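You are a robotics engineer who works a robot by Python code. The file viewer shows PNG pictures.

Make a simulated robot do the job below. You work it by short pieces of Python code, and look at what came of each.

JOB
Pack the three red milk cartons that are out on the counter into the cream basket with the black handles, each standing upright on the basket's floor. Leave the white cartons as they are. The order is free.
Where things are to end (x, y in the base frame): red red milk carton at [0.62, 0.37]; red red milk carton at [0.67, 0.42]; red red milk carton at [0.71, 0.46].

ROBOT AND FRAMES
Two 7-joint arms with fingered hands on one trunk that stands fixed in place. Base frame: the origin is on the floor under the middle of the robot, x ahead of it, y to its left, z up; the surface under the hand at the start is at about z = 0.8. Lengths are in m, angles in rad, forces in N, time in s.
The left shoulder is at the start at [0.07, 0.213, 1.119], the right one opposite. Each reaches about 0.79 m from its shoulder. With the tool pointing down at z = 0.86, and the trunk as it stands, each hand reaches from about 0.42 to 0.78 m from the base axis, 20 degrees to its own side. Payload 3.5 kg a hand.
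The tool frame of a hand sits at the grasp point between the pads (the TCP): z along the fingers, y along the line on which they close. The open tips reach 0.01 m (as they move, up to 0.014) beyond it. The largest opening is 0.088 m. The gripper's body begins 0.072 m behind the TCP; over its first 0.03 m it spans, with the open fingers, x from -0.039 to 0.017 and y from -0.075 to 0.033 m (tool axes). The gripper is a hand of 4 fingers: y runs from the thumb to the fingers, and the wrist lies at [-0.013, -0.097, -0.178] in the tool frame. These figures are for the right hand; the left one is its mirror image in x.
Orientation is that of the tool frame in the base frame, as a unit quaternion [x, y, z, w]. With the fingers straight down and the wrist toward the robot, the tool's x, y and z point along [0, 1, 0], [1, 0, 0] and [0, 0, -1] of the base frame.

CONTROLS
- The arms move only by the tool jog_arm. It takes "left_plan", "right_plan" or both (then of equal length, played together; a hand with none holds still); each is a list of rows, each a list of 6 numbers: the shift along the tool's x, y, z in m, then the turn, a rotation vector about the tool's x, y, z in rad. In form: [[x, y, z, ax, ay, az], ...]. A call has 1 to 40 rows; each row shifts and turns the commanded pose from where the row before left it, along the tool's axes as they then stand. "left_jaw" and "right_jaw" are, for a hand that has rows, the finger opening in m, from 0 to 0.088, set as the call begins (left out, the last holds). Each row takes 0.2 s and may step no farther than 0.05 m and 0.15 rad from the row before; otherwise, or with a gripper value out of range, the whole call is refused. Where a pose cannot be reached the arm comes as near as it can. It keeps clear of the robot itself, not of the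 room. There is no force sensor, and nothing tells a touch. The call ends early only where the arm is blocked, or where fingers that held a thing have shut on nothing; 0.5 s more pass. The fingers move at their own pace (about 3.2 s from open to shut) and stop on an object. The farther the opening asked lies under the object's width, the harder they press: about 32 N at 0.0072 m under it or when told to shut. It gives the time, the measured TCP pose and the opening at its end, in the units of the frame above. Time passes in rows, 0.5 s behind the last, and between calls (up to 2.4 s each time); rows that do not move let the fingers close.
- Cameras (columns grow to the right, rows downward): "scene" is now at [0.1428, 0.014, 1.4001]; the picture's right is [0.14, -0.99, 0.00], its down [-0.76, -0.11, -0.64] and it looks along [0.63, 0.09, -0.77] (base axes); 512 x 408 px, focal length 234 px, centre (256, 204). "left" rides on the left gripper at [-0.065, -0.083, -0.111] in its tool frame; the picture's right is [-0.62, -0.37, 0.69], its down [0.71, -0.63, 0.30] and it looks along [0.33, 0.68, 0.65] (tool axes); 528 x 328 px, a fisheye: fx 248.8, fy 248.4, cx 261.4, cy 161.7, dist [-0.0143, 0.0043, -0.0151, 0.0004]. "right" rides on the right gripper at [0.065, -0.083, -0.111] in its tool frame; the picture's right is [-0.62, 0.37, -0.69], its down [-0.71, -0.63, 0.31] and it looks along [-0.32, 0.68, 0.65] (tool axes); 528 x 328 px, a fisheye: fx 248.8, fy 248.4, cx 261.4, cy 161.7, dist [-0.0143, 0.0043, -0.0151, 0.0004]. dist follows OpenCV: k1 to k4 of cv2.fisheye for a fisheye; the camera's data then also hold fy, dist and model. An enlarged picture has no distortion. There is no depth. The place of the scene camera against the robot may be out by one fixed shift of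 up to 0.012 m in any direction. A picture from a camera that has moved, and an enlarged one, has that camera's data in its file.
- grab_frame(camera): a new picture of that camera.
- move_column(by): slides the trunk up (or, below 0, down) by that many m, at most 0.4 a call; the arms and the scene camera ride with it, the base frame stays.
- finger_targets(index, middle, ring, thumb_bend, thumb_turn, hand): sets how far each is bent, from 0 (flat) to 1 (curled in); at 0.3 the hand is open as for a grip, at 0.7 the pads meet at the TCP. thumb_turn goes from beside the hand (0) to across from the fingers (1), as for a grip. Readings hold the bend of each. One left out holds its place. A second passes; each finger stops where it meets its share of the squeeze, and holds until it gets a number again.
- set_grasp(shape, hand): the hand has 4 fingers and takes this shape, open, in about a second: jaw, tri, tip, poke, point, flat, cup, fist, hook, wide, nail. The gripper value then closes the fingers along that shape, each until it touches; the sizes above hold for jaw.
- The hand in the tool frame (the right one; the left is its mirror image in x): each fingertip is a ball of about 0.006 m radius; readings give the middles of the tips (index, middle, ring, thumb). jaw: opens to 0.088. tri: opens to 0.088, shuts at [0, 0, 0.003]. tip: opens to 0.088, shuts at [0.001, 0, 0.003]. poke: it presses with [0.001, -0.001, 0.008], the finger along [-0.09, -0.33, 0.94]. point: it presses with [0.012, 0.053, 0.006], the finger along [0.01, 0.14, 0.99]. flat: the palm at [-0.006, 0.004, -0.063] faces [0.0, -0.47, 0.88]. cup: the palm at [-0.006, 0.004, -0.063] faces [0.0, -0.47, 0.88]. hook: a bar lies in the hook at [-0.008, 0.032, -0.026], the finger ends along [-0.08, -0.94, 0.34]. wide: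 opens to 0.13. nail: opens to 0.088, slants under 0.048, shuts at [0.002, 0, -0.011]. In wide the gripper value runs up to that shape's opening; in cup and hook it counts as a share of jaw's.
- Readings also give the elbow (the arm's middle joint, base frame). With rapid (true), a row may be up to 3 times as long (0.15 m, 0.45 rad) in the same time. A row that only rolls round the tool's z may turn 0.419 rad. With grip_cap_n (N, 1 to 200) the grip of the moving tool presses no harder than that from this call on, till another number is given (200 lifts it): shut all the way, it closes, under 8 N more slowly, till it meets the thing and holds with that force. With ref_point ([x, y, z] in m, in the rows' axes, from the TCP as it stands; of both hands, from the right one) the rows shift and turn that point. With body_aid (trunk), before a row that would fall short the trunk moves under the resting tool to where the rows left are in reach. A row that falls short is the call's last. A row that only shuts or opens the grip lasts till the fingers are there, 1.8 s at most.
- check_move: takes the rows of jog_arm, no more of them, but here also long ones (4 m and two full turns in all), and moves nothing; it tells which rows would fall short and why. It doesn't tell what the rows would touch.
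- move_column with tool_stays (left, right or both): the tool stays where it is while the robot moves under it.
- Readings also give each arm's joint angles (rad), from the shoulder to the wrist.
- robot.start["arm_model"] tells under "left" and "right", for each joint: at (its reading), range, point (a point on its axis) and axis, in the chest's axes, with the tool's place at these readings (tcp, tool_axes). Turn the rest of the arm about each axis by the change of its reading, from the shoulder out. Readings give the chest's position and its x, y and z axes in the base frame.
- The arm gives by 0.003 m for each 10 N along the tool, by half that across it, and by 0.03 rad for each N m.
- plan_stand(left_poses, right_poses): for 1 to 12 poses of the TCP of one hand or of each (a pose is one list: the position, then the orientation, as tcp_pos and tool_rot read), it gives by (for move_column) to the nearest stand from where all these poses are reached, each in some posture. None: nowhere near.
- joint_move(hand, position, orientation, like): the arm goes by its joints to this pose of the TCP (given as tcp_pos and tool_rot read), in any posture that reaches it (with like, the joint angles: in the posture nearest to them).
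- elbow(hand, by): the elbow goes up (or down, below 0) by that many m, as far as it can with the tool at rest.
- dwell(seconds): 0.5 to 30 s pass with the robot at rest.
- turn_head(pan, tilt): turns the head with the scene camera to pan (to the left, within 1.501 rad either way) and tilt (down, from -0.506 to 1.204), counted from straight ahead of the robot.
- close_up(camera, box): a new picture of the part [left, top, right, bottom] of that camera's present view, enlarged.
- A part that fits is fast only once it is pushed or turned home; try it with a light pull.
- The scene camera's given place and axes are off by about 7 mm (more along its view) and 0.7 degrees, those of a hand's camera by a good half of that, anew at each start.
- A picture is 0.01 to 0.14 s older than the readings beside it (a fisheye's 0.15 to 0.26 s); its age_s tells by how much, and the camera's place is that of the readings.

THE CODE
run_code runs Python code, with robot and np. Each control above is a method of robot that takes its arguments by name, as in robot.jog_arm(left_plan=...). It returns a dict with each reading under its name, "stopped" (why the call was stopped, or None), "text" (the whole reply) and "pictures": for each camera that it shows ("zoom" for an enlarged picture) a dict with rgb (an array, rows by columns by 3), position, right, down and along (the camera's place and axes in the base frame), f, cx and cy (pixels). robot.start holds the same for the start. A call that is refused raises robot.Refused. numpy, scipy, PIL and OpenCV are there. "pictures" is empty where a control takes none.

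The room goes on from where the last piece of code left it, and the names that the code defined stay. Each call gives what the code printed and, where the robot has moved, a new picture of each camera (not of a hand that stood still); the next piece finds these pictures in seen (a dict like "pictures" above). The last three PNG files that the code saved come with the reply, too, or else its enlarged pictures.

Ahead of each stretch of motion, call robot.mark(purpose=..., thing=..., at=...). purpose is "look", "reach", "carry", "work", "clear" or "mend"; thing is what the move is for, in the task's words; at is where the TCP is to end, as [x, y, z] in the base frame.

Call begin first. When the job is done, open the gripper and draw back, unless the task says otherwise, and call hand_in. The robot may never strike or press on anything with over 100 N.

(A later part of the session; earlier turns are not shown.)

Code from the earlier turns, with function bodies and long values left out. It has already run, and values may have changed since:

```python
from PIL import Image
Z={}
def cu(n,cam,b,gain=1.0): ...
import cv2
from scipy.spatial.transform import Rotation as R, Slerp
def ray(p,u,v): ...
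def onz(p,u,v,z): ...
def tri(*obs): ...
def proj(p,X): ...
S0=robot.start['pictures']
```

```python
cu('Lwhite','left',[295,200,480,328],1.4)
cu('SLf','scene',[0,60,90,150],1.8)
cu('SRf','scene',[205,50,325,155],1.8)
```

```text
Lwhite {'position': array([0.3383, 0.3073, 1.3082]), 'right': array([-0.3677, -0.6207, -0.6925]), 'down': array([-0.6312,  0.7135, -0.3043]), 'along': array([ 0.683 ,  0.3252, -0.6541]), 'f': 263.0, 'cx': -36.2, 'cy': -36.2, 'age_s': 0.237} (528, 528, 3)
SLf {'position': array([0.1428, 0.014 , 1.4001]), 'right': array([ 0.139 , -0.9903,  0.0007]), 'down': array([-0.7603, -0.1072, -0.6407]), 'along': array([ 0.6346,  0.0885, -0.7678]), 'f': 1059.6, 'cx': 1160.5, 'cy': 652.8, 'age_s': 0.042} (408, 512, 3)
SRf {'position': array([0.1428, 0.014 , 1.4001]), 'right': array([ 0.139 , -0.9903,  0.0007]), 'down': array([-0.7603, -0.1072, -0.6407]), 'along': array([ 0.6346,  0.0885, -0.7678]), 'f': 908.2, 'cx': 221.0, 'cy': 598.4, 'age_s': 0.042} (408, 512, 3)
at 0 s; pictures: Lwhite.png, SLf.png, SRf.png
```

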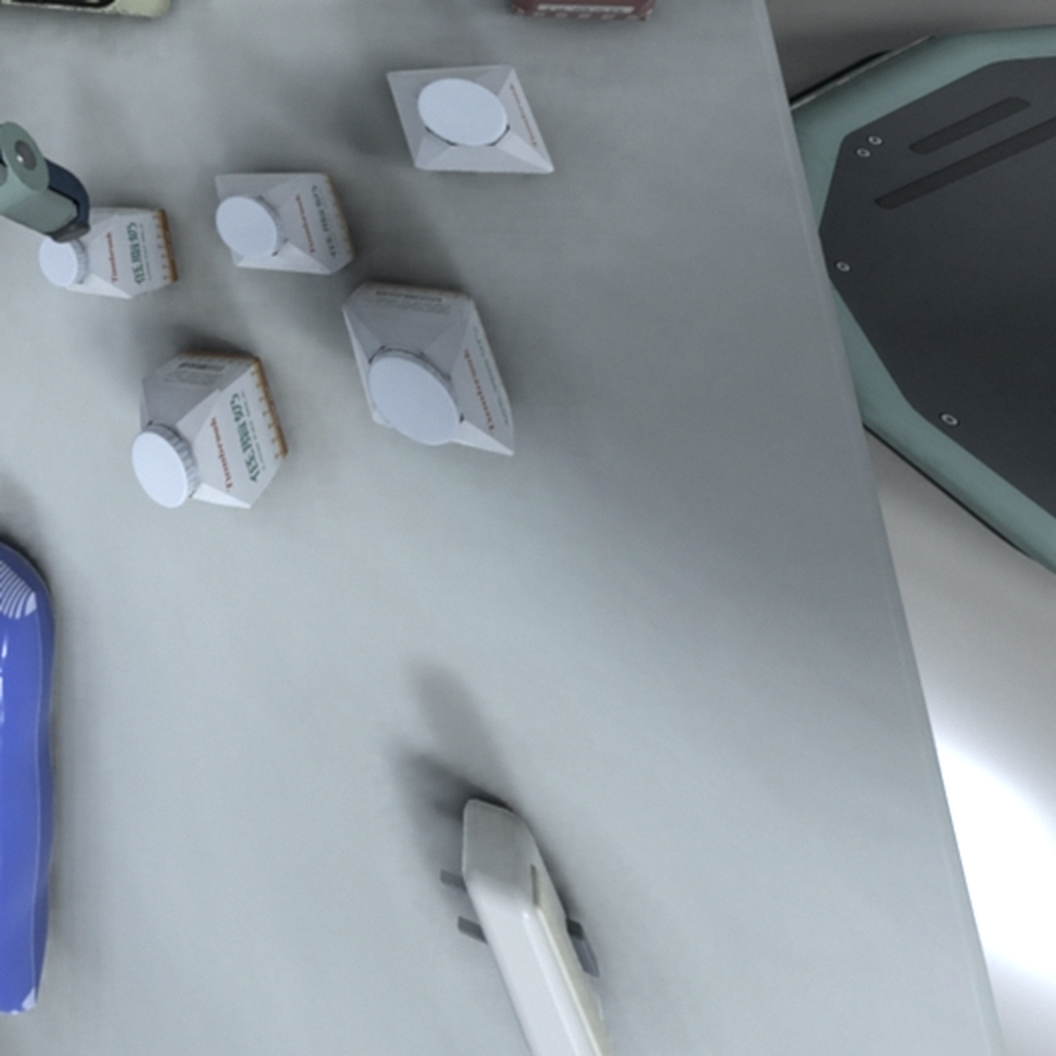

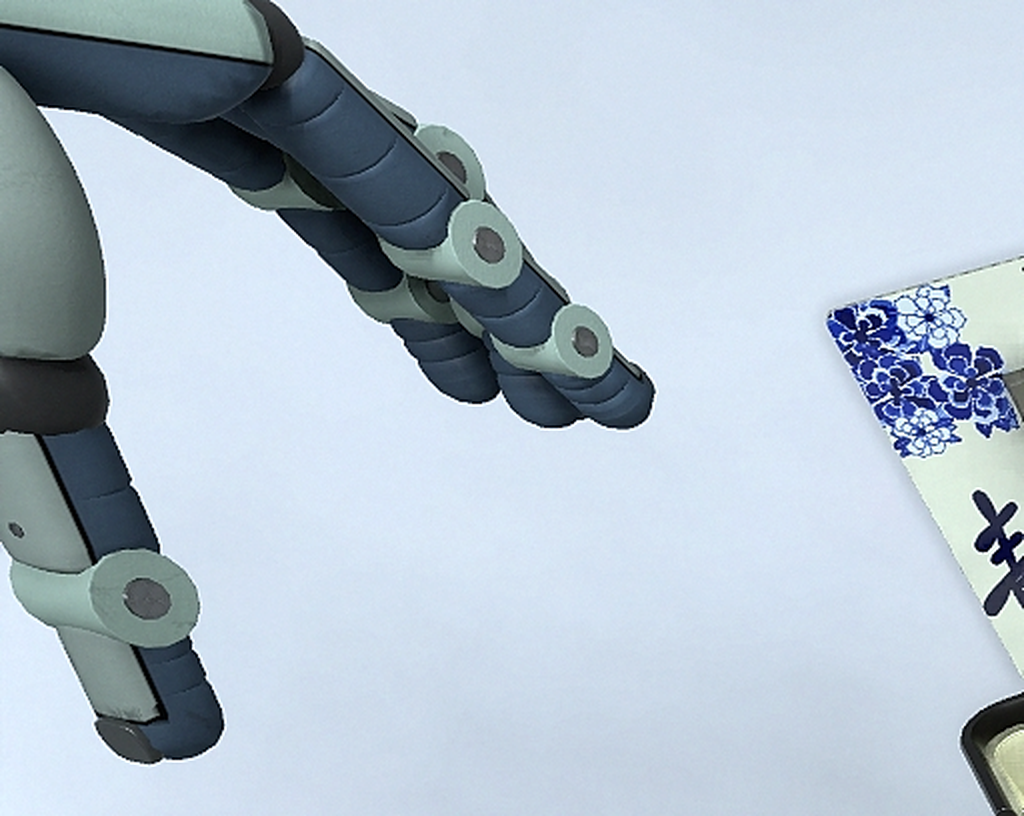

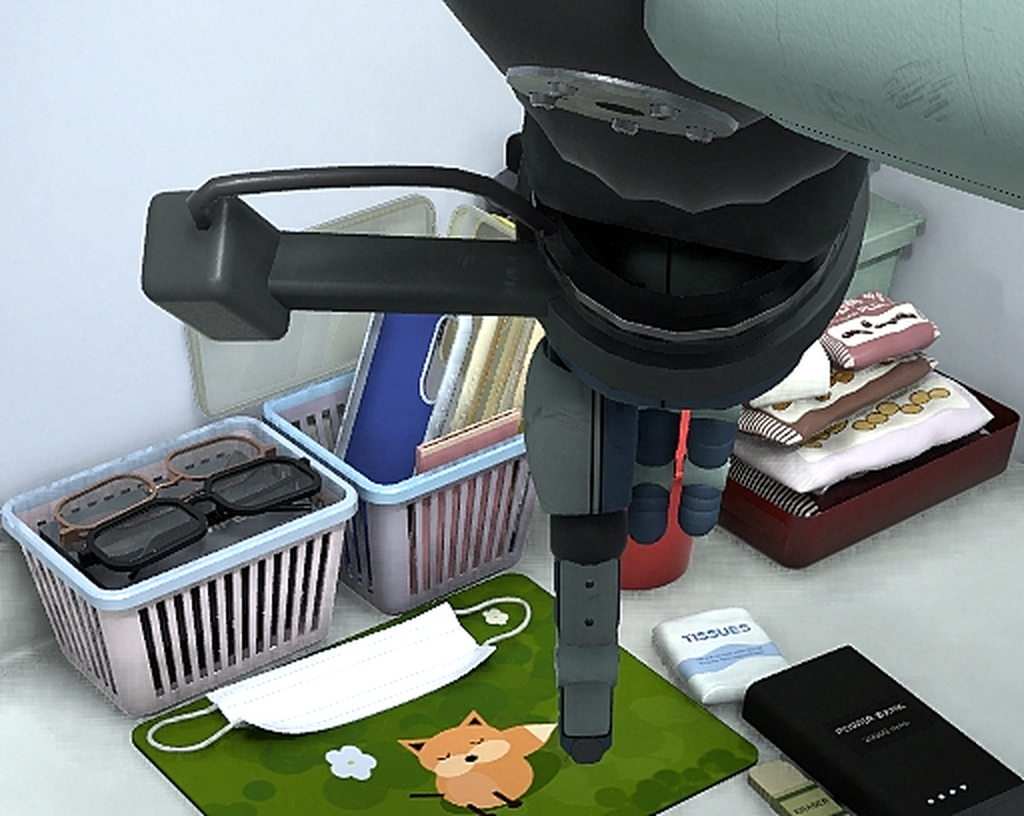

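```python
from scipy.optimize import least_squares
camof={n:('left' if n[0]=='L' else 'right' if n[0]=='R' else 'scene') for n in Z}
def corr(p,c):
    q=dict(p);M=np.stack([p['right'],p['down'],p['along']],1)
    q['position']=np.array(p['position'])+M@c[:3]
    M2=M@R.from_rotvec(c[3:]).as_matrix()
    q['right'],q['down'],q['along']=M2.T
    return q
h=lambda n,u,v:(n,u/2,v/2)
OBS=dict(
cap1=[('r1',227,130),h('Lr1',389,445)],
cap2=[('r23',232,180),h('Rr23',571,577),h('Lr23',487,737)],
cap3=[('r23',305,76),h('Rr23',880,361),h('Lr23',373,674)],
ff=[('basket',232,149),h('Lb',291,619),h('Rb',418,535)],
fn=[('basket',329,298),h('Lb',858,601),h('Rb',293,876)],
ffl=[('basket',162,133),h('Lb',202,706),h('Rb',217,338)],
ffr=[('basket',265,95),h('Lb',245,480),h('Rb',547,541)],
fnl=[('basket',257,297),h('Lb',803,726)],
fnr=[('basket',376,244),h('Lb',835,411),h('Rb',457,881)],
c1b=[('r1',265,350),h('Lr1',477,669)],
c2a=[('r23',191,384),h('Rr23',160,746),h('Lr23',523,954)],
c2b=[('r23',140,322),h('Rr23',180,505),h('Lr23',392,986)],
wA=[h('white',771,327),h('Lr1',100,856)],
wB=[h('white',503,279),h('Lwhite',247,226)],
wC=[h('white',297,170),h('Lwhite',58,263)],
wD=[h('white',404,476),h('Lwhite',413,400)],
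wE=[h('white',100,395),h('Lwhite',160,469)],
nose=[h('Smat',415,485),h('Rmat',509,508),h('Lmat',405,617)],
fl=[h('Smat',298,489),h('Rmat',385,398),h('Lmat',306,765)],
fl2=[h('Smat',439,346),h('Rmat',650,384),h('Lmat',210,547)],
dot=[h('Smat',366,625),h('Rmat',316,627),h('Lmat',601,730)],
stick=[h('Smat',356,521),h('Rmat',414,493),h('Lmat',411,705)],
)
st=robot.start
def tips(st,hand):
    return np.array(st[hand+'_tcp_pos'])+R.from_quat(st[hand+'_tool_rot']).apply(np.array(st[hand+'_fingertips']))
TL=tips(st,'left');TR=tips(st,'right')
print(proj(Z['SLf'],TL)*2,proj(Z['Smat'],TR)*2,proj(Z['Lr23'],TR)*2,proj(Z['Rmat'],TR)*2,proj(Z['Lb'],TL)*2,proj(Z['Rr23'],TR)*2,proj(Z['Lwhite'],TL)*2,sep='\n')
KN=[(h('SLf',620,396),TL[0]),(h('SLf',548,392),TL[1]),(h('SLf',464,368),TL[2]),(h('SLf',180,718),TL[3]),
(h('Smat',527,468),TR[3]),(h('Smat',587,258),TR[1]),(h('Smat',637,250),TR[2]),(h('Lr23',286,459),TR[0]),(h('Lr23',722,293),TR[3])]
names=list(OBS)
def solveBA(useK):
    def res(x):
        C={k:x[6*i:6*i+6] for i,k in enumerate(['scene','left','right'])}
        P={n:corr(Z[n],C[camof[n]]) for n in camof}
        out=[x[0:3]/0.006,x[3:6]/0.008,x[6:9]/0.003,x[9:12]/0.005,x[12:15]/0.003,x[15:18]/0.005]
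        X=x[19:].reshape(-1,3)
        for i,k in enumerate(names):
            for n,u,v in OBS[k]:
                o,d=ray(P[n],u,v);w=X[i]-o;out.append(np.cross(d,w/np.linalg.norm(w))/0.0012)
            if k in('c1b','c2a','c2b'): out.append([(X[i,2]-x[18]-0.0005)/0.001])
            if k in('nose','fl','fl2','dot','stick'): out.append([(X[i,2]-x[18]-0.003)/0.001])
        g=lambda k:X[names.index(k)]
        out.append([(g('cap1')[2]-g('cap2')[2])/.0007,(g('cap3')[2]-g('cap2')[2])/.0007]+[(g('wA')[2]-g(k)[2])/.001 for k in('wB','wC','wD','wE')]+[(g('ffl')[2]-g(k)[2])/.002 for k in('ffr','fnl','fnr')])
        if useK:
            for (n,u,v),T in KN:
                o,d=ray(P[n],u,v);out.append(np.cross(d,T-o)/0.002)
        return np.concatenate(out)
    x0=np.r_[np.zeros(18),0.83,np.concatenate([tri(*[(Z[n],u,v) for n,u,v in OBS[k]])[0] for k in names])]
    s=least_squares(res,x0,x_scale=0.01)
    print('cost',s.cost,'table',s.x[18]);print(s.x[:18].reshape(3,6))
    for i,k in enumerate(names):print(k,s.x[19+3*i:22+3*i])
    return s
s0=solveBA(False);s1=solveBA(True)
```

```text
[[682.7101 474.7516]
 [621.0577 469.165 ]
 [539.9058 450.0321]
 [251.3424 789.38  ]]
[[552.0141 308.8901]
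 [602.8315 315.8325]
 [649.3403 310.2652]
 [542.6766 517.0495]]
[[272.5352 476.3473]
 [311.4039 430.5504]
 [348.1075 372.2745]
 [708.4007 306.4251]]
[[ 912.0429  802.5268]
 [ 970.8027  880.5415]
 [1040.9913  940.3213]
 [ 573.3216 1536.1323]]
[[ 101.3993  557.1488]
 [  31.5388  635.622 ]
 [ -54.2862  713.2057]
 [ 502.878  1421.2647]]
[[1068.6792  -80.5558]
 [1142.4905   17.4426]
 [1230.6582   92.5352]
 [ 643.1933  840.9651]]
[[ -96.0716  -85.5605]
 [-119.495   -59.2493]
 [-148.2711  -33.2364]
 [  38.5395  204.1673]]
cost 13.095522628006544 table 0.8079716763669481
[[ 0.0019  0.0051  0.0067 -0.014   0.0034  0.0056]
 [-0.0014  0.0007 -0.0002 -0.0022 -0.0021  0.0011]
 [ 0.0013  0.0003 -0.0006  0.0028  0.0021  0.0002]]
cap1 [0.3944 0.1896 0.9371]
cap2 [ 0.5962 -0.0421  0.937 ]
cap3 [ 0.6778 -0.0788  0.937 ]
ff [0.7426 0.4911 0.8648]
fn [0.579  0.3363 0.866 ]
ffl [0.7128 0.526  0.9014]
ffr [0.776  0.46   0.9008]
fnl [0.5438 0.3673 0.9012]
fnr [0.6073 0.3003 0.9013]
c1b [0.3593 0.1896 0.8082]
c2a [ 0.562  -0.0377  0.8086]
c2b [ 0.6023 -0.0069  0.8087]
wA [0.3604 0.296  0.9457]
wB [0.3676 0.4126 0.9457]
wC [0.4058 0.5329 0.9456]
wD [0.286  0.4009 0.9454]
wE [0.3007 0.5344 0.9454]
nose [0.8985 0.0984 0.8109]
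fl [0.887  0.1589 0.8109]
fl2 [1.0247 0.1004 0.811 ]
dot [0.7866 0.109  0.811 ]
stick [0.8646 0.125  0.8109]
cost 14.542824408260325 table 0.8050455163118915
[[ 0.0025  0.0059  0.0063 -0.0142  0.0033  0.0046]
 [-0.0014  0.0014  0.0003 -0.0028 -0.0019  0.0003]
 [ 0.001   0.0003  0.0005  0.003   0.0022 -0.0008]]
cap1 [0.3946 0.1896 0.9348]
cap2 [ 0.5975 -0.043   0.9348]
cap3 [ 0.6796 -0.0798  0.9348]
ff [0.7441 0.4927 0.8619]
fn [0.5799 0.3371 0.8633]
ffl [0.7141 0.5277 0.8987]
ffr [0.7776 0.4615 0.8981]
fnl [0.5445 0.3683 0.8985]
fnr [0.6083 0.301  0.8987]
c1b [0.3592 0.1895 0.8053]
c2a [ 0.5631 -0.0387  0.8057]
c2b [ 0.6036 -0.0077  0.8058]
wA [0.3603 0.2964 0.9432]
wB [0.3675 0.4137 0.9432]
wC [0.4058 0.5346 0.9431]
wD [0.2855 0.4018 0.9429]
wE [0.3001 0.5359 0.9429]
nose [0.901  0.0984 0.808 ]
fl [0.8894 0.1591 0.808 ]
fl2 [1.0278 0.1005 0.808 ]
dot [0.7886 0.1089 0.8081]
stick [0.867 0.125 0.808]
at 0 s; pictures: none, as the robot has not moved
```

```python
CC={k:s1.x[6*i:6*i+6] for i,k in enumerate(['scene','left','right'])}
P={n:corr(Z[n],CC[camof[n]]) for n in camof}
def T(*o): return tri(*[(P[n],u,v) for n,u,v in o])
ZT=0.805
print('c1 top')
for a,b in [((207,226),(582,560)),((150,140),(216,561)),((263,91),(202,397)),((327,176),(526,371))]:
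    print(T(('r1',*a),h('Lr1',*b)))
print('c1 bottom',onz(P['r1'],265,350,ZT),onz(P['r1'],364,283,ZT),onz(P['Lr1'],204/2,657/2,ZT),onz(P['Lr1'],477/2,669/2,ZT))
print('c2 top')
for a,b,c in [((163,183),(418,443),(407,774)),((222,244),(415,738),(569,714)),((294,226),(612,718),None)]:
    print(T(('r23',*a),h('Rr23',*b)))
print('c2 bottom',[onz(P['r23'],*a,ZT) for a in [(140,322),(191,384),(265,347)]])
print('c3 top')
for a,b in [((236,106),(716,283)),((309,155),(757,508)),((365,97),(942,456)),((297,55),(900,252))]:
    print(T(('r23',*a),h('Rr23',*b)))
print('c3 bottom',onz(P['r23'],327,237,ZT),onz(P['r23'],278,275,ZT),onz(P['Rr23'],480/2,356/2,ZT),onz(P['Rr23'],491/2,436/2,ZT))
print('rim')
bc=np.array([0.662,0.415,0]);ang=np.radians(43.5);U=np.array([np.cos(ang),np.sin(ang),0]);V=np.array([-U[1],U[0],0])
B=lambda X:np.array([(X-bc)@U,(X-bc)@V,X[2]])
for n,a,b in [('farL',(90,99),(82,775)),('farR',(290,34),(178,342)),('nearR',(404,183),(790,226)),('nearL',(183,274),(720,815)),('pivFR',(321,80),(341,321)),('pivNR',(356,124),(525,285))]:
    X,e=T(('basket',*a),h('Lb',*b));print(n,X,e,B(X))
for z in (0.945,):
  for n,b in [('Rin',(440,312)),('Rout',(440,296)),('Lin',(350,787)),('Lout',(350,810)),('nearin',(748,500)),('nearout',(788,500)),('farin',(160,430)),('farout',(138,430))]:
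    print(n,B(onz(P['Lb'],b[0]/2,b[1]/2,z)))
for n,b in [('floorFR',(410,503)),('floorR',(740,473)),('floorF',(362,770)),('outNR',(926,480)),('outNL',(885,855))]:
    print(n,B(onz(P['Lb'],b[0]/2,b[1]/2,ZT+.003)))
for n,b in [('floorFL',(205,540)),('floorL',(130,682)),('floorF',(590,706)),('outNR',(550,987))]:
    print(n,B(onz(P['Rb'],b[0]/2,b[1]/2,ZT+.003)))
cu('Swall','scene',[85,65,195,145],1.6)
cu('Lwall','left',[190,60,280,150],1.4)
```

```text
c1 top
(array([0.3603, 0.1892, 0.9222]), [0.0003, 0.0003])
(array([0.397 , 0.2253, 0.917 ]), [0.0011, 0.0011])
(array([0.4303, 0.1908, 0.9079]), [0.0005, 0.0005])
(array([0.3951, 0.1542, 0.907 ]), [0.0003, 0.0003])
c1 bottom [0.3593 0.1893 0.805 ] [0.3962 0.1534 0.805 ] [0.3961 0.226  0.805 ] [0.3593 0.1895 0.805 ]
c2 top
(array([ 0.6038, -0.0088,  0.9208]), [0.0006, 0.0006])
(array([ 0.5635, -0.0396,  0.9236]), [0.0006, 0.0006])
(array([ 0.5911, -0.0771,  0.9123]), [0.0001, 0.0001])
c2 bottom [array([ 0.6036, -0.0073,  0.805 ]), array([ 0.5634, -0.0386,  0.805 ]), array([ 0.595 , -0.0797,  0.805 ])]
c3 top
(array([ 0.6803, -0.0467,  0.9091]), [0.0001, 0.0001])
(array([ 0.6479, -0.086 ,  0.9076]), [0.0007, 0.0007])
(array([ 0.6815, -0.1142,  0.9227]), [0.0002, 0.0002])
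(array([ 0.7165, -0.079 ,  0.9192]), [0.0002, 0.0002])
c3 bottom [ 0.6852 -0.1171  0.805 ] [ 0.6504 -0.0872  0.805 ] [ 0.6787 -0.0447  0.805 ] [ 0.6644 -0.0603  0.805 ]
rim
farL [0.6935 0.5591 0.9445] [0.0009, 0.0009] [0.1221 0.0828 0.9445]
farR [0.8067 0.4352 0.9448] [0.0003, 0.0003] [ 0.1188 -0.0849  0.9448]
nearR [0.6292 0.2737 0.9455] [0.0004, 0.0004] [-0.1211 -0.0799  0.9455]
nearL [0.5172 0.3904 0.9478] [0.0, 0.0] [-0.122   0.0819  0.9478]
pivFR [0.7441 0.3827 0.9449] [0.0002, 0.0002] [ 0.0373 -0.08    0.9449]
pivNR [0.6885 0.3319 0.947 ] [0.0005, 0.0005] [-0.038  -0.0785  0.947 ]
Rin [-0.0054 -0.0756  0.945 ]
Rout [-0.0042 -0.0815  0.945 ]
Lin [-0.0024  0.081   0.945 ]
Lout [-0.004  0.088  0.945]
nearin [-0.118  -0.0018  0.945 ]
nearout [-0.1288 -0.0009  0.945 ]
farin [ 0.1185 -0.0489  0.945 ]
farout [ 0.1312 -0.0504  0.945 ]
floorFR [ 0.1069 -0.0686  0.808 ]
floorR [-0.0422 -0.0683  0.808 ]
floorF [0.1079 0.049  0.808 ]
outNR [-0.1077 -0.0597  0.808 ]
outNL [-0.1058  0.0657  0.808 ]
floorFL [0.1023 0.0678 0.808 ]
floorL [0.0013 0.0678 0.808 ]
floorF [ 0.1145 -0.0612  0.808 ]
outNR [-0.104  -0.0666  0.808 ]
Swall {'position': array([0.1428, 0.014 , 1.4001]), 'right': array([ 0.139 , -0.9903,  0.0007]), 'down': array([-0.7603, -0.1072, -0.6407]), 'along': array([ 0.6346,  0.0885, -0.7678]), 'f': 1087.9, 'cx': 795.9, 'cy': 664.8, 'age_s': 0.042} (408, 512, 3)
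Lwall {'position': array([0.3383, 0.3073, 1.3082]), 'right': array([-0.3677, -0.6207, -0.6925]), 'down': array([-0.6312,  0.7135, -0.3043]), 'along': array([ 0.683 ,  0.3252, -0.6541]), 'f': 1312.3, 'cx': 418.4, 'cy': 589.6, 'age_s': 0.237} (528, 528, 3)
at 0 s; pictures: Swall.png, Lwall.png
```

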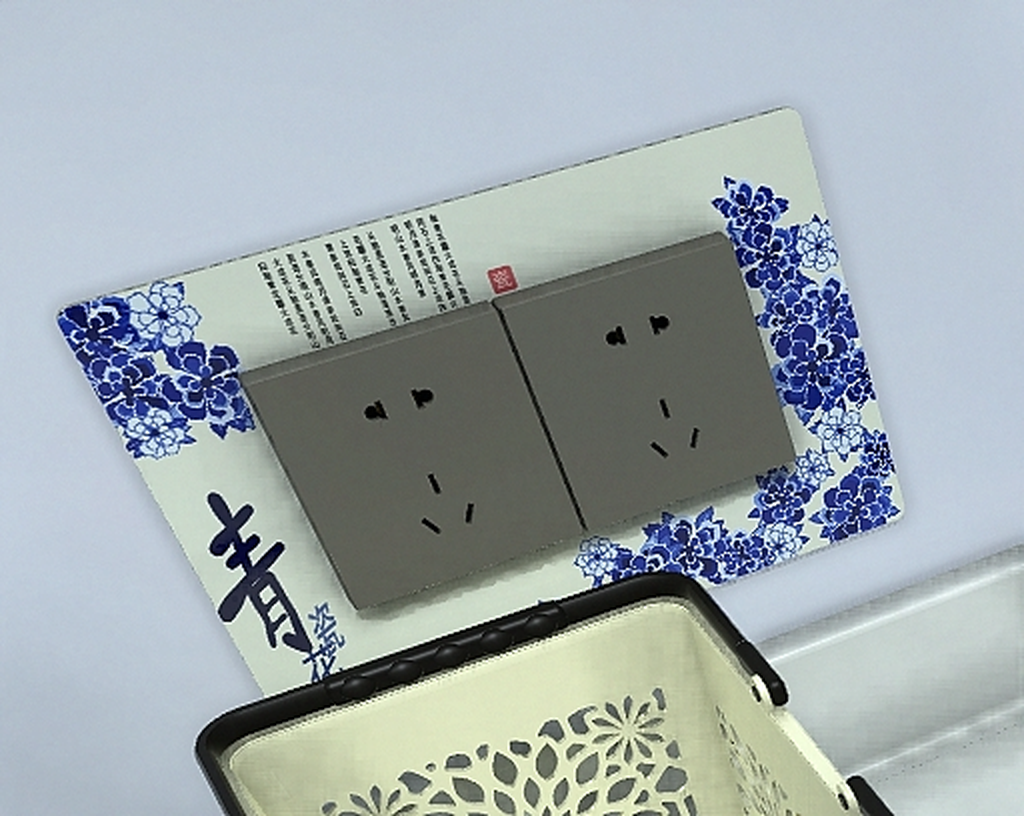

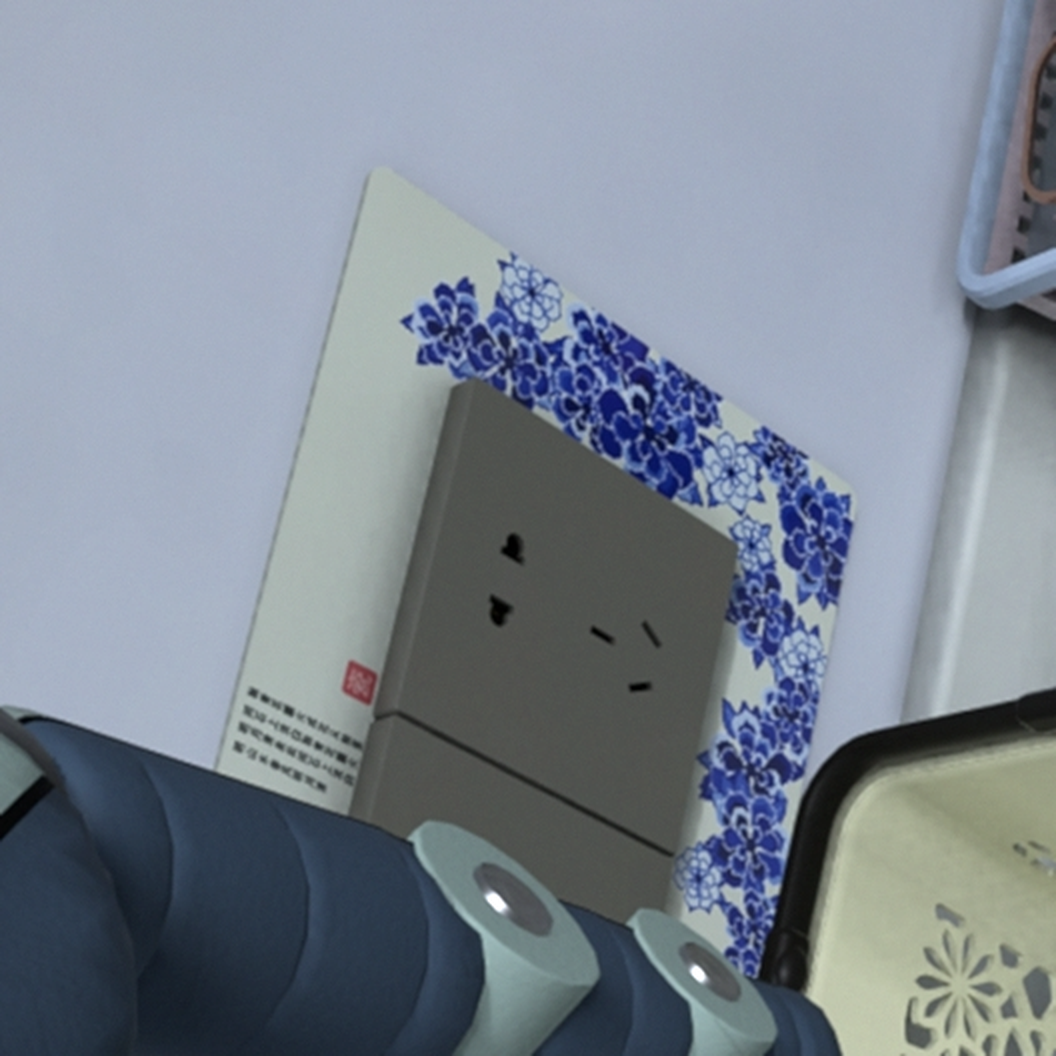

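```python
AM=robot.start['arm_model']
CH=np.array(st['chest position']);CA=np.array(st['chest axes']).T
def fk(hand,q,dz=0):
    m=AM[hand];Rm=np.eye(3);t=np.zeros(3);pts=[]
    for i in range(7):
        p=np.array(m['point'][i]);a=np.array(m['axis'][i]);a/=np.linalg.norm(a)
        pts.append(Rm@p+t)
        Ri=R.from_rotvec(a*(q[i]-m['at'][i])).as_matrix()
        t=t+Rm@(p-Ri@p);Rm=Rm@Ri
    o=CH+[0,0,dz]
    return o+CA@(Rm@np.array(m['tcp'])+t),R.from_matrix(CA@Rm@np.array(m['tool_axes']).T),o+np.array(pts)@CA.T
print(fk('left',AM['left']['at'])[0],fk('left',AM['left']['at'])[2])
R0=R.from_matrix(np.array([[0,1,0],[1,0,0],[0,0,-1.]]).T)
def ori(yaw,pitch=0,roll=0):
    # pitch>0: fingers point forward (along y); roll>0: fingers point toward tool +x
    return R.from_euler('z',yaw,degrees=True)*R0*R.from_euler('y',roll,degrees=True)*R.from_euler('x',-pitch,degrees=True)
def ik(hand,p,r,q0=None,dz=0):
    m=AM[hand];lo,hi=np.array(m['range']).T
    q0=np.clip(np.array(m['at'] if q0 is None else q0),lo+.01,hi-.01)
    def f(q):
        a,b,_=fk(hand,q,dz);return np.r_[(a-p),0.3*(b*r.inv()).as_rotvec(),0.0005*(q-q0)]
    s=least_squares(f,q0,bounds=(lo,hi));return s.x,np.linalg.norm(s.fun[:6])
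def rows_to(p0,r0,poses):
    out=[]
    for p,r in poses:
        out.append([float(x) for x in np.r_[r0.inv().apply(np.array(p)-p0),(r0.inv()*r).as_rotvec()]]);p0=np.array(p);r0=r
    return out
zg=0.89
for n,p,os_ in [('c1',[.396,.1895,zg],[(45,0,0),(45,10,0),(45,20,0)]),
 ('far',[.709,.459,zg],[(43.5,0,0),(43.5,10,0),(43.5,20,0)]),
 ('c2',[.599,-.0435,zg],[(-52.3,0,0),(-52.3,0,10),(-52.3,0,15),(37.7,0,0)]),
 ('c3',[.682,-.081,zg],[(-40,0,0),(-40,5,0),(-40,10,0),(-40,0,10),(-40,5,10),(-40,10,10)]),
 ('mid',[.664,.416,zg],[(-46.5,0,0),(-46.5,0,10),(-46.5,0,15),(-46.5,10,10),(43.5,0,0)]),
 ('near',[.618,.372,zg],[(-46.5,0,0),(-46.5,10,0),(43.5,0,0)])]:
    for o in os_:
        q,e=ik('left',np.array(p),ori(*o));pts=fk('left',q)[2]
        print(n,o,round(e,4),q.round(2),'elbow',pts[3].round(2),'wr',round(np.linalg.norm(pts[5]-pts[1]),3))
```

```text
[0.4179 0.3713 1.1986] [[0.07   0.1448 1.1181]
 [0.07   0.2123 1.1181]
 [0.0853 0.1985 1.2042]
 [0.1366 0.1908 1.4061]
 [0.2514 0.3823 1.3967]
 [0.3206 0.3838 1.3763]
 [0.3538 0.3839 1.3324]]
c1 (45, 0, 0) 0.0 [ 2.63 -0.4   0.31  2.4   0.44  0.07  1.26] elbow [0.22 0.09 1.34] wr 0.267
c1 (45, 10, 0) 0.0 [ 2.52 -0.4   0.51  2.42  0.82  0.11  1.47] elbow [0.25 0.08 1.32] wr 0.26
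c1 (45, 20, 0) 0.0 [ 2.31 -0.4   0.66  2.41  1.25  0.1   1.68] elbow [0.28 0.08 1.28] wr 0.26
far (43.5, 0, 0) 0.0013 [ 1.58  0.29 -0.33  0.2  -0.   -0.81  0.56] elbow [0.35 0.31 1.09] wr 0.592
far (43.5, 10, 0) 0.0 [ 1.76  0.09 -0.66  0.75 -0.11 -0.36  0.83] elbow [0.36 0.26 1.15] wr 0.569
far (43.5, 20, 0) 0.0 [ 1.77 -0.02 -0.68  0.95  0.04 -0.12  0.87] elbow [0.36 0.22 1.15] wr 0.55
c2 (-52.3, 0, 0) 0.0 [ 2.08 -0.4  -0.14  1.18 -0.64 -0.2  -0.18] elbow [0.32 0.1  1.23] wr 0.512
c2 (-52.3, 0, 10) 0.0 [ 2.18 -0.4   0.06  1.33 -0.34 -0.12 -0.38] elbow [0.31 0.1  1.25] wr 0.496
c2 (-52.3, 0, 15) 0.0 [ 2.21 -0.4   0.14  1.39 -0.2  -0.07 -0.46] elbow [0.3  0.09 1.26] wr 0.489
c2 (37.7, 0, 0) 0.0165 [ 1.71 -0.4   1.24  0.58  1.47  0.26  0.06] elbow [0.33 0.07 1.14] wr 0.524
c3 (-40, 0, 0) 0.0001 [ 1.61 -0.35  0.15  0.25 -0.12 -0.75 -0.27] elbow [0.35 0.11 1.1 ] wr 0.591
c3 (-40, 5, 0) 0.0 [ 1.73 -0.39 -0.24  0.49 -0.5  -0.41  0.16] elbow [0.35 0.11 1.13] wr 0.578
c3 (-40, 10, 0) 0.0 [ 1.82 -0.4  -0.18  0.72 -0.45 -0.21  0.07] elbow [0.34 0.1  1.16] wr 0.565
c3 (-40, 0, 10) 0.0 [ 1.77 -0.4   0.24  0.54  0.12 -0.54 -0.47] elbow [0.34 0.09 1.14] wr 0.582
c3 (-40, 5, 10) 0.0 [ 1.86 -0.4   0.12  0.75 -0.06 -0.34 -0.31] elbow [0.34 0.09 1.17] wr 0.569
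c3 (-40, 10, 10) 0.0 [ 1.91 -0.4   0.08  0.88 -0.14 -0.17 -0.26] elbow [0.33 0.1  1.18] wr 0.557
mid (-46.5, 0, 0) 0.0139 [ 1.56  0.54  0.64  0.2  -0.   -1.22 -1.4 ] elbow [0.33 0.35 1.09] wr 0.592
mid (-46.5, 0, 10) 0.0 [ 1.7   0.59  0.22  0.45 -0.53 -0.89 -1.  ] elbow [0.32 0.37 1.12] wr 0.579
mid (-46.5, 0, 15) 0.0 [ 1.77  0.53 -0.16  0.55 -0.79 -0.61 -0.78] elbow [0.32 0.37 1.14] wr 0.564
mid (-46.5, 10, 10) 0.0 [ 1.63  0.68  0.41  0.46 -0.58 -0.87 -1.09] elbow [0.31 0.39 1.11] wr 0.576
mid (43.5, 0, 0) 0.0 [ 1.92 -0.01 -0.65  1.05 -0.23 -0.38  0.83] elbow [0.36 0.23 1.2 ] wr 0.538
near (-46.5, 0, 0) 0.0 [ 1.85  0.53 -0.2   0.7  -0.95 -0.69 -0.58] elbow [0.32 0.37 1.16] wr 0.548
near (-46.5, 10, 0) 0.0 [ 1.81  0.6  -0.16  0.71 -1.06 -0.57 -0.6 ] elbow [0.31 0.38 1.15] wr 0.542
near (43.5, 0, 0) 0.0 [ 2.04 -0.2  -0.66  1.42 -0.24 -0.2   0.88] elbow [0.34 0.17 1.23] wr 0.483
at 0 s; pictures: none, as the robot has not moved
```

```python
cur=dict(st)
def pose(hand,s=None):
    s=s or cur;return np.array(s[hand+'_tcp_pos']),R.from_quat(s[hand+'_tool_rot'])
pl,rl=pose('left')
for pit in (10,15):
    o=ori(45.5,pit);o2=ori(43.5,pit)
    W=[([.396,.1895,1.0],o),([.396,.1895,.89],o),([.41,.2,.97],o),([.47,.25,1.06],o),([.708,.459,1.06],o2),([.708,.459,.893],o2)]
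    r=robot.check_move(left_plan=rows_to(pl,rl,W));print(r['text']);print({k:v for k,v in r.items() if k not in('text','pictures')})
# self-motion at c1
rng=np.random.default_rng(0);lo,hi=np.array(AM['left']['range']).T
for o in [(45.5,12,0),(-44.5,0,0),(-44.5,0,15)]:
  sol=[]
  for i in range(25):
    q,e=ik('left',np.array([.396,.1895,.89]),ori(*o),rng.uniform(lo,hi))
    if e<1e-3: sol.append(np.r_[q,fk('left',q)[2][3]])
  sol=np.array(sol);print(o);print(sol[np.argsort(sol[:,1])].round(2)[::2])
# finger geometry
for n,a,b in [('PIP',(488,244),(512,898)),('DIP',(586,341),(708,970))]:
    X,e=tri((P['SLf'],a[0]/2,a[1]/2),(corr(Z['Lwall'],CC['left']),b[0]/2,b[1]/2));print(n,rl.inv().apply(X-pl),e)
X,e=T(h('SLf',147,598),h('Lwhite',25,155));print('thumbIP',rl.inv().apply(X-pl),e)
```

```text
left hand would fall short: row 1, 2, 3, 4, 5 (row 1: the arm would meet the robot's body; short by 0.226 m and 0.681 rad; another posture of the arm reaches the last pose; with body_aid the robot looks for a place from which the rows are in reach)
left fingertips at the last pose, as now bent (base frame): [[0.747, 0.487, 0.901], [0.738, 0.498, 0.9], [0.728, 0.508, 0.903], [0.672, 0.424, 0.885]]
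{'stopped': None, 'left hand would fall short': "row 1, 2, 3, 4, 5 (row 1: the arm would meet the robot's body; short by 0.226 m and 0.681 rad; another posture of the arm reaches the last pose; with body_aid the robot looks for a place from which the rows are in reach)", 'left fingertips at the last pose, as now bent (base frame)': [[0.747, 0.487, 0.901], [0.738, 0.498, 0.9], [0.728, 0.508, 0.903], [0.672, 0.424, 0.885]]}
left hand would fall short: row 1, 2, 3, 4, 5 (row 1: the arm would meet the robot's body; short by 0.233 m and 0.716 rad; another posture of the arm reaches the last pose; with body_aid the robot looks for a place from which the rows are in reach)
left fingertips at the last pose, as now bent (base frame): [[0.746, 0.487, 0.905], [0.737, 0.498, 0.904], [0.727, 0.507, 0.907], [0.673, 0.424, 0.88]]
{'stopped': None, 'left hand would fall short': "row 1, 2, 3, 4, 5 (row 1: the arm would meet the robot's body; short by 0.233 m and 0.716 rad; another posture of the arm reaches the last pose; with body_aid the robot looks for a place from which the rows are in reach)", 'left fingertips at the last pose, as now bent (base frame)': [[0.746, 0.487, 0.905], [0.737, 0.498, 0.904], [0.727, 0.507, 0.907], [0.673, 0.424, 0.88]]}
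(45.5, 12, 0)
[[ 2.48 -0.4   0.54  2.42  0.91  0.11  1.52  0.25  0.08  1.31]
 [ 2.28 -0.14  0.74  2.41  1.32  0.13  1.5   0.3   0.15  1.29]
 [ 2.19 -0.05  0.82  2.41  1.47  0.14  1.49  0.32  0.18  1.27]
 [ 2.19 -0.05  0.82  2.41  1.47  0.14  1.49  0.32  0.18  1.27]]
(-44.5, 0, 0)
[[ 2.16 -0.4  -0.91  2.33 -1.47  0.22 -1.03  0.31  0.12  1.26]
 [ 2.3  -0.27 -0.72  2.34 -1.24  0.19 -1.04  0.3   0.15  1.29]
 [ 2.61  0.5  -0.07  2.37 -0.21  0.12 -1.16  0.23  0.35  1.33]
 [ 1.26  1.24  1.98  2.35  1.1   0.17 -1.32  0.19  0.48  1.09]
 [ 1.49  1.26  1.71  2.35  1.01  0.16 -1.31  0.19  0.49  1.11]
 [-1.15  1.9  -2.03  2.36  0.82  0.15 -1.29  0.19  0.48  1.16]]
(-44.5, 0, 15)
[[ 2.55  0.01 -0.27  2.5  -0.6   0.47 -1.19  0.26  0.22  1.35]
 [ 2.6   0.29 -0.07  2.5  -0.25  0.47 -1.19  0.24  0.3   1.34]
 [ 2.57  0.64  0.19  2.5   0.18  0.47 -1.2   0.22  0.38  1.31]
 [ 1.91  1.15  1.22  2.5   0.97  0.47 -1.21  0.21  0.47  1.16]
 [ 1.69  1.17  1.48  2.5   1.08  0.47 -1.21  0.21  0.47  1.13]
 [-1.15  2.01 -2.02  2.5   0.93  0.47 -1.21  0.21  0.47  1.17]]
PIP [-0.0169  0.0334 -0.0332] [0.0001, 0.0001]
DIP [-0.015   0.0413 -0.0131] [0.0001, 0.0001]
thumbIP [-0.012  -0.0479 -0.0188] [0.0, 0.0]
at 0 s; pictures: scene
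```

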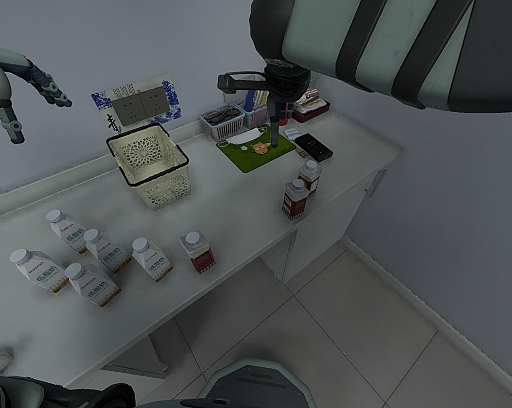

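```python
def show(n,p,os_,q0=None):
    for o in os_:
        q,e=ik('left',np.array(p),ori(*o),q0);pts=fk('left',q)[2]
        print(n,o,round(e,4),q.round(2),'elbow',pts[3].round(2),'wr',round(np.linalg.norm(pts[5]-pts[1]),3))
q0=[2.0,0.3,0,1.5,0,0,0]
show('c2',[.599,-.0435,zg],[(37.7,10,0),(37.7,15,0),(37.7,10,-10),(37.7,15,-15),(37.7,15,-25)],q0)
show('c2up',[.599,-.0435,1.06],[(37.7,15,0),(37.7,15,-15)],q0)
show('far',[.709,.459,zg],[(43.5,10,-10),(43.5,15,-15),(43.5,15,-25),(-46.5,0,25),(-46.5,0,30),(-46.5,0,35),(-46.5,-20,30)],q0)
show('c1',[.396,.1895,zg],[(45.5,0,0),(45.5,5,0),(45.5,5,15),(45.5,10,15),(45.5,0,25),(45.5,5,-15),(-44.5,0,12),(-44.5,-8,12)],q0)
show('c1up',[.42,.22,1.0],[(45.5,5,0),(45.5,5,15),(-44.5,0,12)],q0)
def chk(W,hand='left'):
    p,r=pose(hand)
    t=robot.check_move(**{hand+'_plan':rows_to(p,r,W)})['text'];print(t.split('\n')[0])
for o in [(45.5,0,0),(45.5,6,0),(45.5,6,15),(45.5,6,-15),(-44.5,0,12)]:
    print(o);chk([([.46,.25,1.03],ori(*o)),([.396,.1895,.96],ori(*o)),([.396,.1895,.89],ori(*o))])
    print(robot.plan_stand(left_poses=[[.396,.1895,.89]+list(map(float,ori(*o).as_quat())),[.396,.1895,.96]+list(map(float,ori(*o).as_quat()))])['text'])
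```

```text
c2 (37.7, 10, 0) 0.0234 [ 1.73 -0.4   1.14  0.75  1.47  0.33  0.23] elbow [0.33 0.07 1.15] wr 0.514
c2 (37.7, 15, 0) 0.0301 [ 1.73 -0.4   1.09  0.82  1.47  0.38  0.3 ] elbow [0.33 0.07 1.15] wr 0.51
c2 (37.7, 10, -10) 0.0 [ 1.77 -0.4   1.06  0.86  1.4   0.3   0.45] elbow [0.33 0.07 1.16] wr 0.51
c2 (37.7, 15, -15) 0.0 [ 1.79 -0.4   1.01  0.98  1.4   0.38  0.64] elbow [0.33 0.07 1.16] wr 0.499
c2 (37.7, 15, -25) 0.0 [ 1.92 -0.4   0.82  1.24  1.23  0.31  0.99] elbow [0.32 0.08 1.19] wr 0.479
c2up (37.7, 15, 0) 0.0364 [ 2.22 -0.4   0.98  0.95  1.47 -0.09  0.26] elbow [0.29 0.08 1.26] wr 0.499
c2up (37.7, 15, -15) 0.0 [ 2.21 -0.4   1.02  0.98  1.43 -0.01  0.49] elbow [0.29 0.07 1.26] wr 0.498
far (43.5, 10, -10) 0.0 [ 1.88  0.35  0.01  0.85  0.28 -0.17  0.29] elbow [0.34 0.31 1.17] wr 0.558
far (43.5, 15, -15) 0.0 [1.92 0.39 0.05 0.99 0.28 0.04 0.32] elbow [0.34 0.32 1.18] wr 0.544
far (43.5, 15, -25) 0.0 [1.94 0.49 0.11 1.05 0.16 0.14 0.34] elbow [0.32 0.35 1.19] wr 0.538
far (-46.5, 0, 25) 0.0037 [ 1.54  0.54  0.64  0.2  -0.   -0.87 -1.67] elbow [0.33 0.35 1.09] wr 0.592
far (-46.5, 0, 30) 0.0 [ 1.64  0.56  0.18  0.39 -0.44 -0.61 -1.24] elbow [0.32 0.37 1.11] wr 0.583
far (-46.5, 0, 35) 0.0 [ 1.73  0.5  -0.22  0.54 -0.64 -0.31 -1.01] elbow [0.33 0.36 1.13] wr 0.571
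far (-46.5, -20, 30) 0.0011 [ 1.59  0.37  0.09  0.2  -0.01 -0.8  -1.28] elbow [0.35 0.32 1.09] wr 0.592
c1 (45.5, 0, 0) 0.0 [ 2.6  -0.3   0.38  2.4   0.57  0.07  1.26] elbow [0.24 0.11 1.34] wr 0.267
c1 (45.5, 5, 0) 0.0 [ 2.58 -0.39  0.43  2.41  0.65  0.09  1.37] elbow [0.24 0.09 1.33] wr 0.263
c1 (45.5, 5, 15) 0.0 [ 2.52 -0.4   0.47  2.24  0.76 -0.2   1.15] elbow [0.25 0.09 1.32] wr 0.304
c1 (45.5, 10, 15) 0.0 [ 2.46 -0.4   0.54  2.26  0.93 -0.16  1.21] elbow [0.26 0.08 1.31] wr 0.299
c1 (45.5, 0, 25) 0.0 [ 2.47 -0.4   0.43  2.09  0.78 -0.42  0.94] elbow [0.26 0.09 1.31] wr 0.338
c1 (45.5, 5, -15) 0.0084 [ 2.55 -0.4   0.35  2.51  0.6   0.41  1.58] elbow [0.24 0.09 1.32] wr 0.237
c1 (-44.5, 0, 12) 0.0 [ 2.61  0.42 -0.02  2.48 -0.14  0.39 -1.19] elbow [0.23 0.33 1.34] wr 0.247
c1 (-44.5, -8, 12) 0.0 [ 2.62  0.25  0.05  2.43 -0.04  0.28 -0.97] elbow [0.24 0.28 1.35] wr 0.259
c1up (45.5, 5, 0) 0.0 [ 2.94 -0.2   0.32  2.37  0.56 -0.16  0.98] elbow [0.15 0.15 1.39] wr 0.275
c1up (45.5, 5, 15) 0.0 [ 2.85 -0.29  0.36  2.21  0.67 -0.4   0.81] elbow [0.18 0.12 1.38] wr 0.312
c1up (-44.5, 0, 12) 0.0 [ 2.97  0.13 -0.29  2.36 -0.4  -0.08 -1.04] elbow [0.15 0.26 1.4 ] wr 0.276
(45.5, 0, 0)
left hand would fall short: row 1, 2, 3 (row 1: the arm would meet the robot's body; short by 0.165 m and 0.611 rad; another posture of the arm reaches the last pose; with body_aid the robot looks for a place from which the rows are in reach)
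by: 0.0
(45.5, 6, 0)
left hand would fall short: row 1, 2, 3 (row 1: the arm would meet the robot's body; short by 0.165 m and 0.628 rad; another posture of the arm reaches the last pose; with body_aid the robot looks for a place from which the rows are in reach)
by: 0.0
(45.5, 6, 15)
left hand would fall short: row 1, 2, 3 (row 1: the arm would meet the robot's body; short by 0.175 m and 0.698 rad; another posture of the arm reaches the last pose; with body_aid the robot looks for a place from which the rows are in reach)
by: 0.0
(45.5, 6, -15)
left hand would fall short: row 1, 2, 3 (row 1: the arm would meet the robot's body; short by 0.152 m and 0.611 rad; the last pose is in reach with the trunk moved by 0.05 m; with body_aid the robot looks for a place from which the rows are in reach)
by: 0.1
(-44.5, 0, 12)
every row is in reach
by: 0.0
at 0 s; pictures: scene
```

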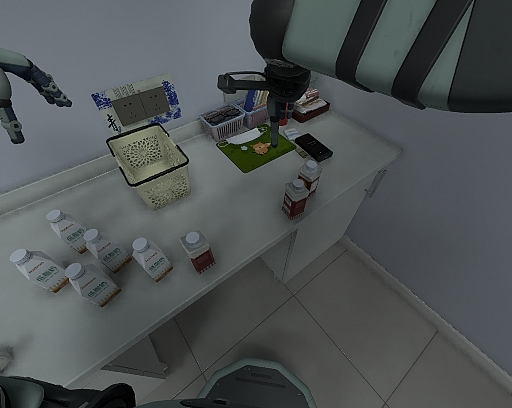

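```python
def BW(u,v,z): return bc+u*U+v*V+[0,0,z]
for pit,rol in [(8,0),(10,0),(12,0),(8,-8),(12,10)]:
    o=ori(45.5,pit,rol);o2=ori(43.5,pit,rol)
    W=[([.425,.29,1.06],ori(10,pit*.7,rol*.5)),([.40,.205,.98],ori(35,pit,rol)),([.396,.1895,.95],o),([.396,.1895,.89],o),([.398,.192,.92],o),(BW(-.27,.012,1.0),o),(BW(-.18,0,1.06),o2),(BW(.06,0,1.06),o2),(BW(.064,0,.893),o2)]
    print(pit,rol);chk(W)
```

```text
8 0
left hand would fall short: row 1, 2, 3, 4, 5, 6, 7, 8 (row 1: the arm would meet the robot's body; short by 0.091 m and 0.122 rad; another posture of the arm reaches the last pose; with body_aid the robot looks for a place from which the rows are in reach)
10 0
left hand would fall short: row 1, 2, 3, 4, 5, 6, 7, 8 (row 1: the arm would meet the robot's body; short by 0.081 m and 0.105 rad; another posture of the arm reaches the last pose; with body_aid the robot looks for a place from which the rows are in reach)
12 0
left hand would fall short: row 1, 2, 3, 4, 5, 6, 7, 8 (row 1: the arm would meet the robot's body; short by 0.087 m and 0.14 rad; another posture of the arm reaches the last pose; with body_aid the robot looks for a place from which the rows are in reach)
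8 -8
left hand would fall short: row 1, 2, 3, 4, 5, 6, 7 (row 1: the arm would meet the robot's body; short by 0.071 m and 0.087 rad; another posture of the arm reaches the last pose; with body_aid the robot looks for a place from which the rows are in reach)
12 10
left hand would fall short: row 1, 2, 3, 4, 5, 6, 7, 8 (row 1: the arm would meet the robot's body; short by 0.099 m and 0.157 rad; another posture of the arm reaches the last pose; with body_aid the robot looks for a place from which the rows are in reach)
at 0 s; pictures: scene
```

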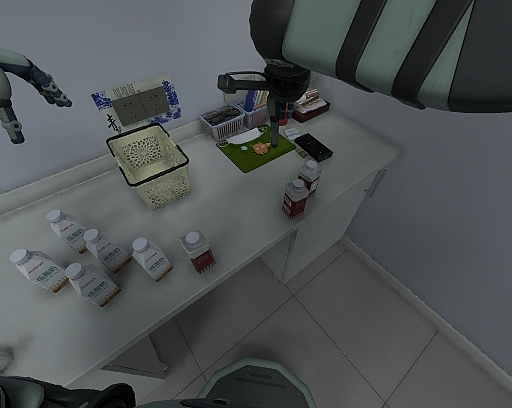

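```python
PS=corr(S0['scene'],CC['scene'])
print('counter end',onz(PS,402,150,ZT),'wall foot',onz(PS,345,245,0),onz(PS,500,372,0))
print('wall',B(tri((corr(Z['Swall'],CC['scene']),502/2,279/2),(corr(Z['Lwall'],CC['left']),360/2,682/2))[0]))
pr,rr=pose('right')
def chk2(W,WR):
    p,r=pose('left');p2,r2=pose('right')
    a=rows_to(p,r,W);b=rows_to(p2,r2,WR);b+= [[0.]*6]*(len(a)-len(b))
    t=robot.check_move(left_plan=a,right_plan=b)['text'];print([l for l in t.split('\n') if 'fingertips' not in l])
WR=[([.45,-.36,1.10],ori(-10))]
for pit,rol in [(10,-10),(12,-15),(10,-20),(8,-25)]:
    o=ori(37.7,pit,rol);o2=ori(43.5,pit,rol)
    W=[([.56,.15,1.08],ori(18,pit*.7,rol*.7)),([.599,-.0435,.97],o),([.599,-.0435,.89],o),([.599,-.04,.94],o),([.63,.15,1.06],o),(BW(.06,0,1.06),o2),(BW(.064,0,.893),o2)]
    print(pit,rol);chk2(W,WR)
```

```text
counter end [ 0.9655 -0.4638  0.805 ] wall foot [ 0.9895 -0.4777  0.    ] [ 0.3805 -1.1496  0.    ]
wall [ 0.1824 -0.073   1.0343]
10 -10
["left hand would fall short: row 1, 2, 3, 4, 5 (row 1: the arm would meet the robot's body; short by 0.202 m and 0.262 rad; another posture of the arm reaches the last pose; with body_aid the robot looks for a place from which the rows are in reach)"]
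12 -15
["left hand would fall short: row 1, 2, 3, 4, 5 (row 1: the arm would meet the robot's body; short by 0.204 m and 0.279 rad; another posture of the arm reaches the last pose; with body_aid the robot looks for a place from which the rows are in reach)"]
10 -20
["left hand would fall short: row 2 (row 2: the arm would meet the robot's body; short by 0.122 m and 0.209 rad; another posture of the arm reaches the last pose; with body_aid the robot looks for a place from which the rows are in reach)"]
8 -25
["left hand would fall short: row 2 (row 2: the arm would meet the robot's body; short by 0.097 m and 0.175 rad; another posture of the arm reaches the last pose; with body_aid the robot looks for a place from which the rows are in reach)"]
at 0 s; pictures: scene
```

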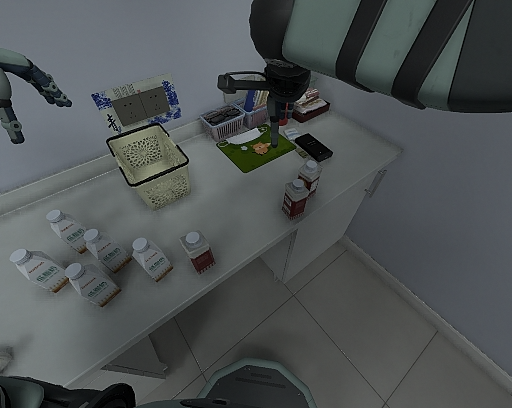

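```python
for pit,rol in [(12,-15),(8,-25)]:
    o=ori(37.7,pit,rol);o2=ori(43.5,pit,rol)
    for first in [([.50,.37,1.08],ori(0,pit*.5,rol*.7)),([.6,.3,1.06],ori(-10,pit*.5,rol))]:
        W=[first,([.58,.15,1.02],ori(10,pit,rol)),([.599,-.0435,.96],o),([.599,-.0435,.89],o),([.599,-.04,.94],o),([.63,.15,1.06],o),(BW(.06,0,1.06),o2),(BW(.064,0,.893),o2)]
        print(pit,rol);chk2(W,WR);chk(W)
o=ori(-40,10,12);o2=ori(-46.5,10,12)
W=[([.50,.37,1.08],ori(-10,5,5)),([.6,.15,1.02],o),([.682,-.081,.96],o),([.682,-.081,.89],o),([.682,-.081,.93],o),([.66,.15,1.06],o),(BW(0,0,1.06),o2),(BW(0,0,.893),o2)]
chk2(W,WR);chk(W)
```

```text
12 -15
["left hand would fall short: row 2 (row 2: the arm would meet the robot's body; short by 0.05 m and 0.052 rad; another posture of the arm reaches the last pose; with body_aid the robot looks for a place from which the rows are in reach)"]
left hand would fall short: row 2, 3, 4, 5, 6, 7, 8 (row 2: the arm would meet the robot's body; short by 0.05 m and 0.052 rad; another posture of the arm reaches the last pose; with body_aid the robot looks for a place from which the rows are in reach)
12 -15
["left hand would fall short: row 2 (row 2: the arm would meet the robot's body; short by 0.02 m and 0.052 rad; another posture of the arm reaches the last pose; with body_aid the robot looks for a place from which the rows are in reach)"]
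left hand would fall short: row 2, 3, 4, 5, 6, 7, 8 (row 2: the arm would meet the robot's body; short by 0.02 m and 0.052 rad; another posture of the arm reaches the last pose; with body_aid the robot looks for a place from which the rows are in reach)
8 -25
["left hand would fall short: row 3 (row 3: the arm would meet the robot's body; short by 0.151 m and 0.367 rad; another posture of the arm reaches the last pose; with body_aid the robot looks for a place from which the rows are in reach)"]
left hand would fall short: row 3, 4, 5, 6, 7, 8 (row 3: the arm would meet the robot's body; short by 0.152 m and 0.367 rad; another posture of the arm reaches the last pose; with body_aid the robot looks for a place from which the rows are in reach)
8 -25
["left hand would fall short: row 3 (row 3: the arm would meet the robot's body; short by 0.181 m and 0.419 rad; another posture of the arm reaches the last pose; with body_aid the robot looks for a place from which the rows are in reach)"]
left hand would fall short: row 3, 4, 5, 6, 7, 8 (row 3: the arm would meet the robot's body; short by 0.162 m and 0.401 rad; another posture of the arm reaches the last pose; with body_aid the robot looks for a place from which the rows are in reach)
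['every row is in reach']
left hand would fall short: row 3, 4, 5, 6 (row 3: the arm would meet the other arm; short by 0.139 m and 0.0 rad; another posture of the arm reaches the last pose; with body_aid the robot looks for a place from which the rows are in reach)
at 0 s; pictures: scene
```

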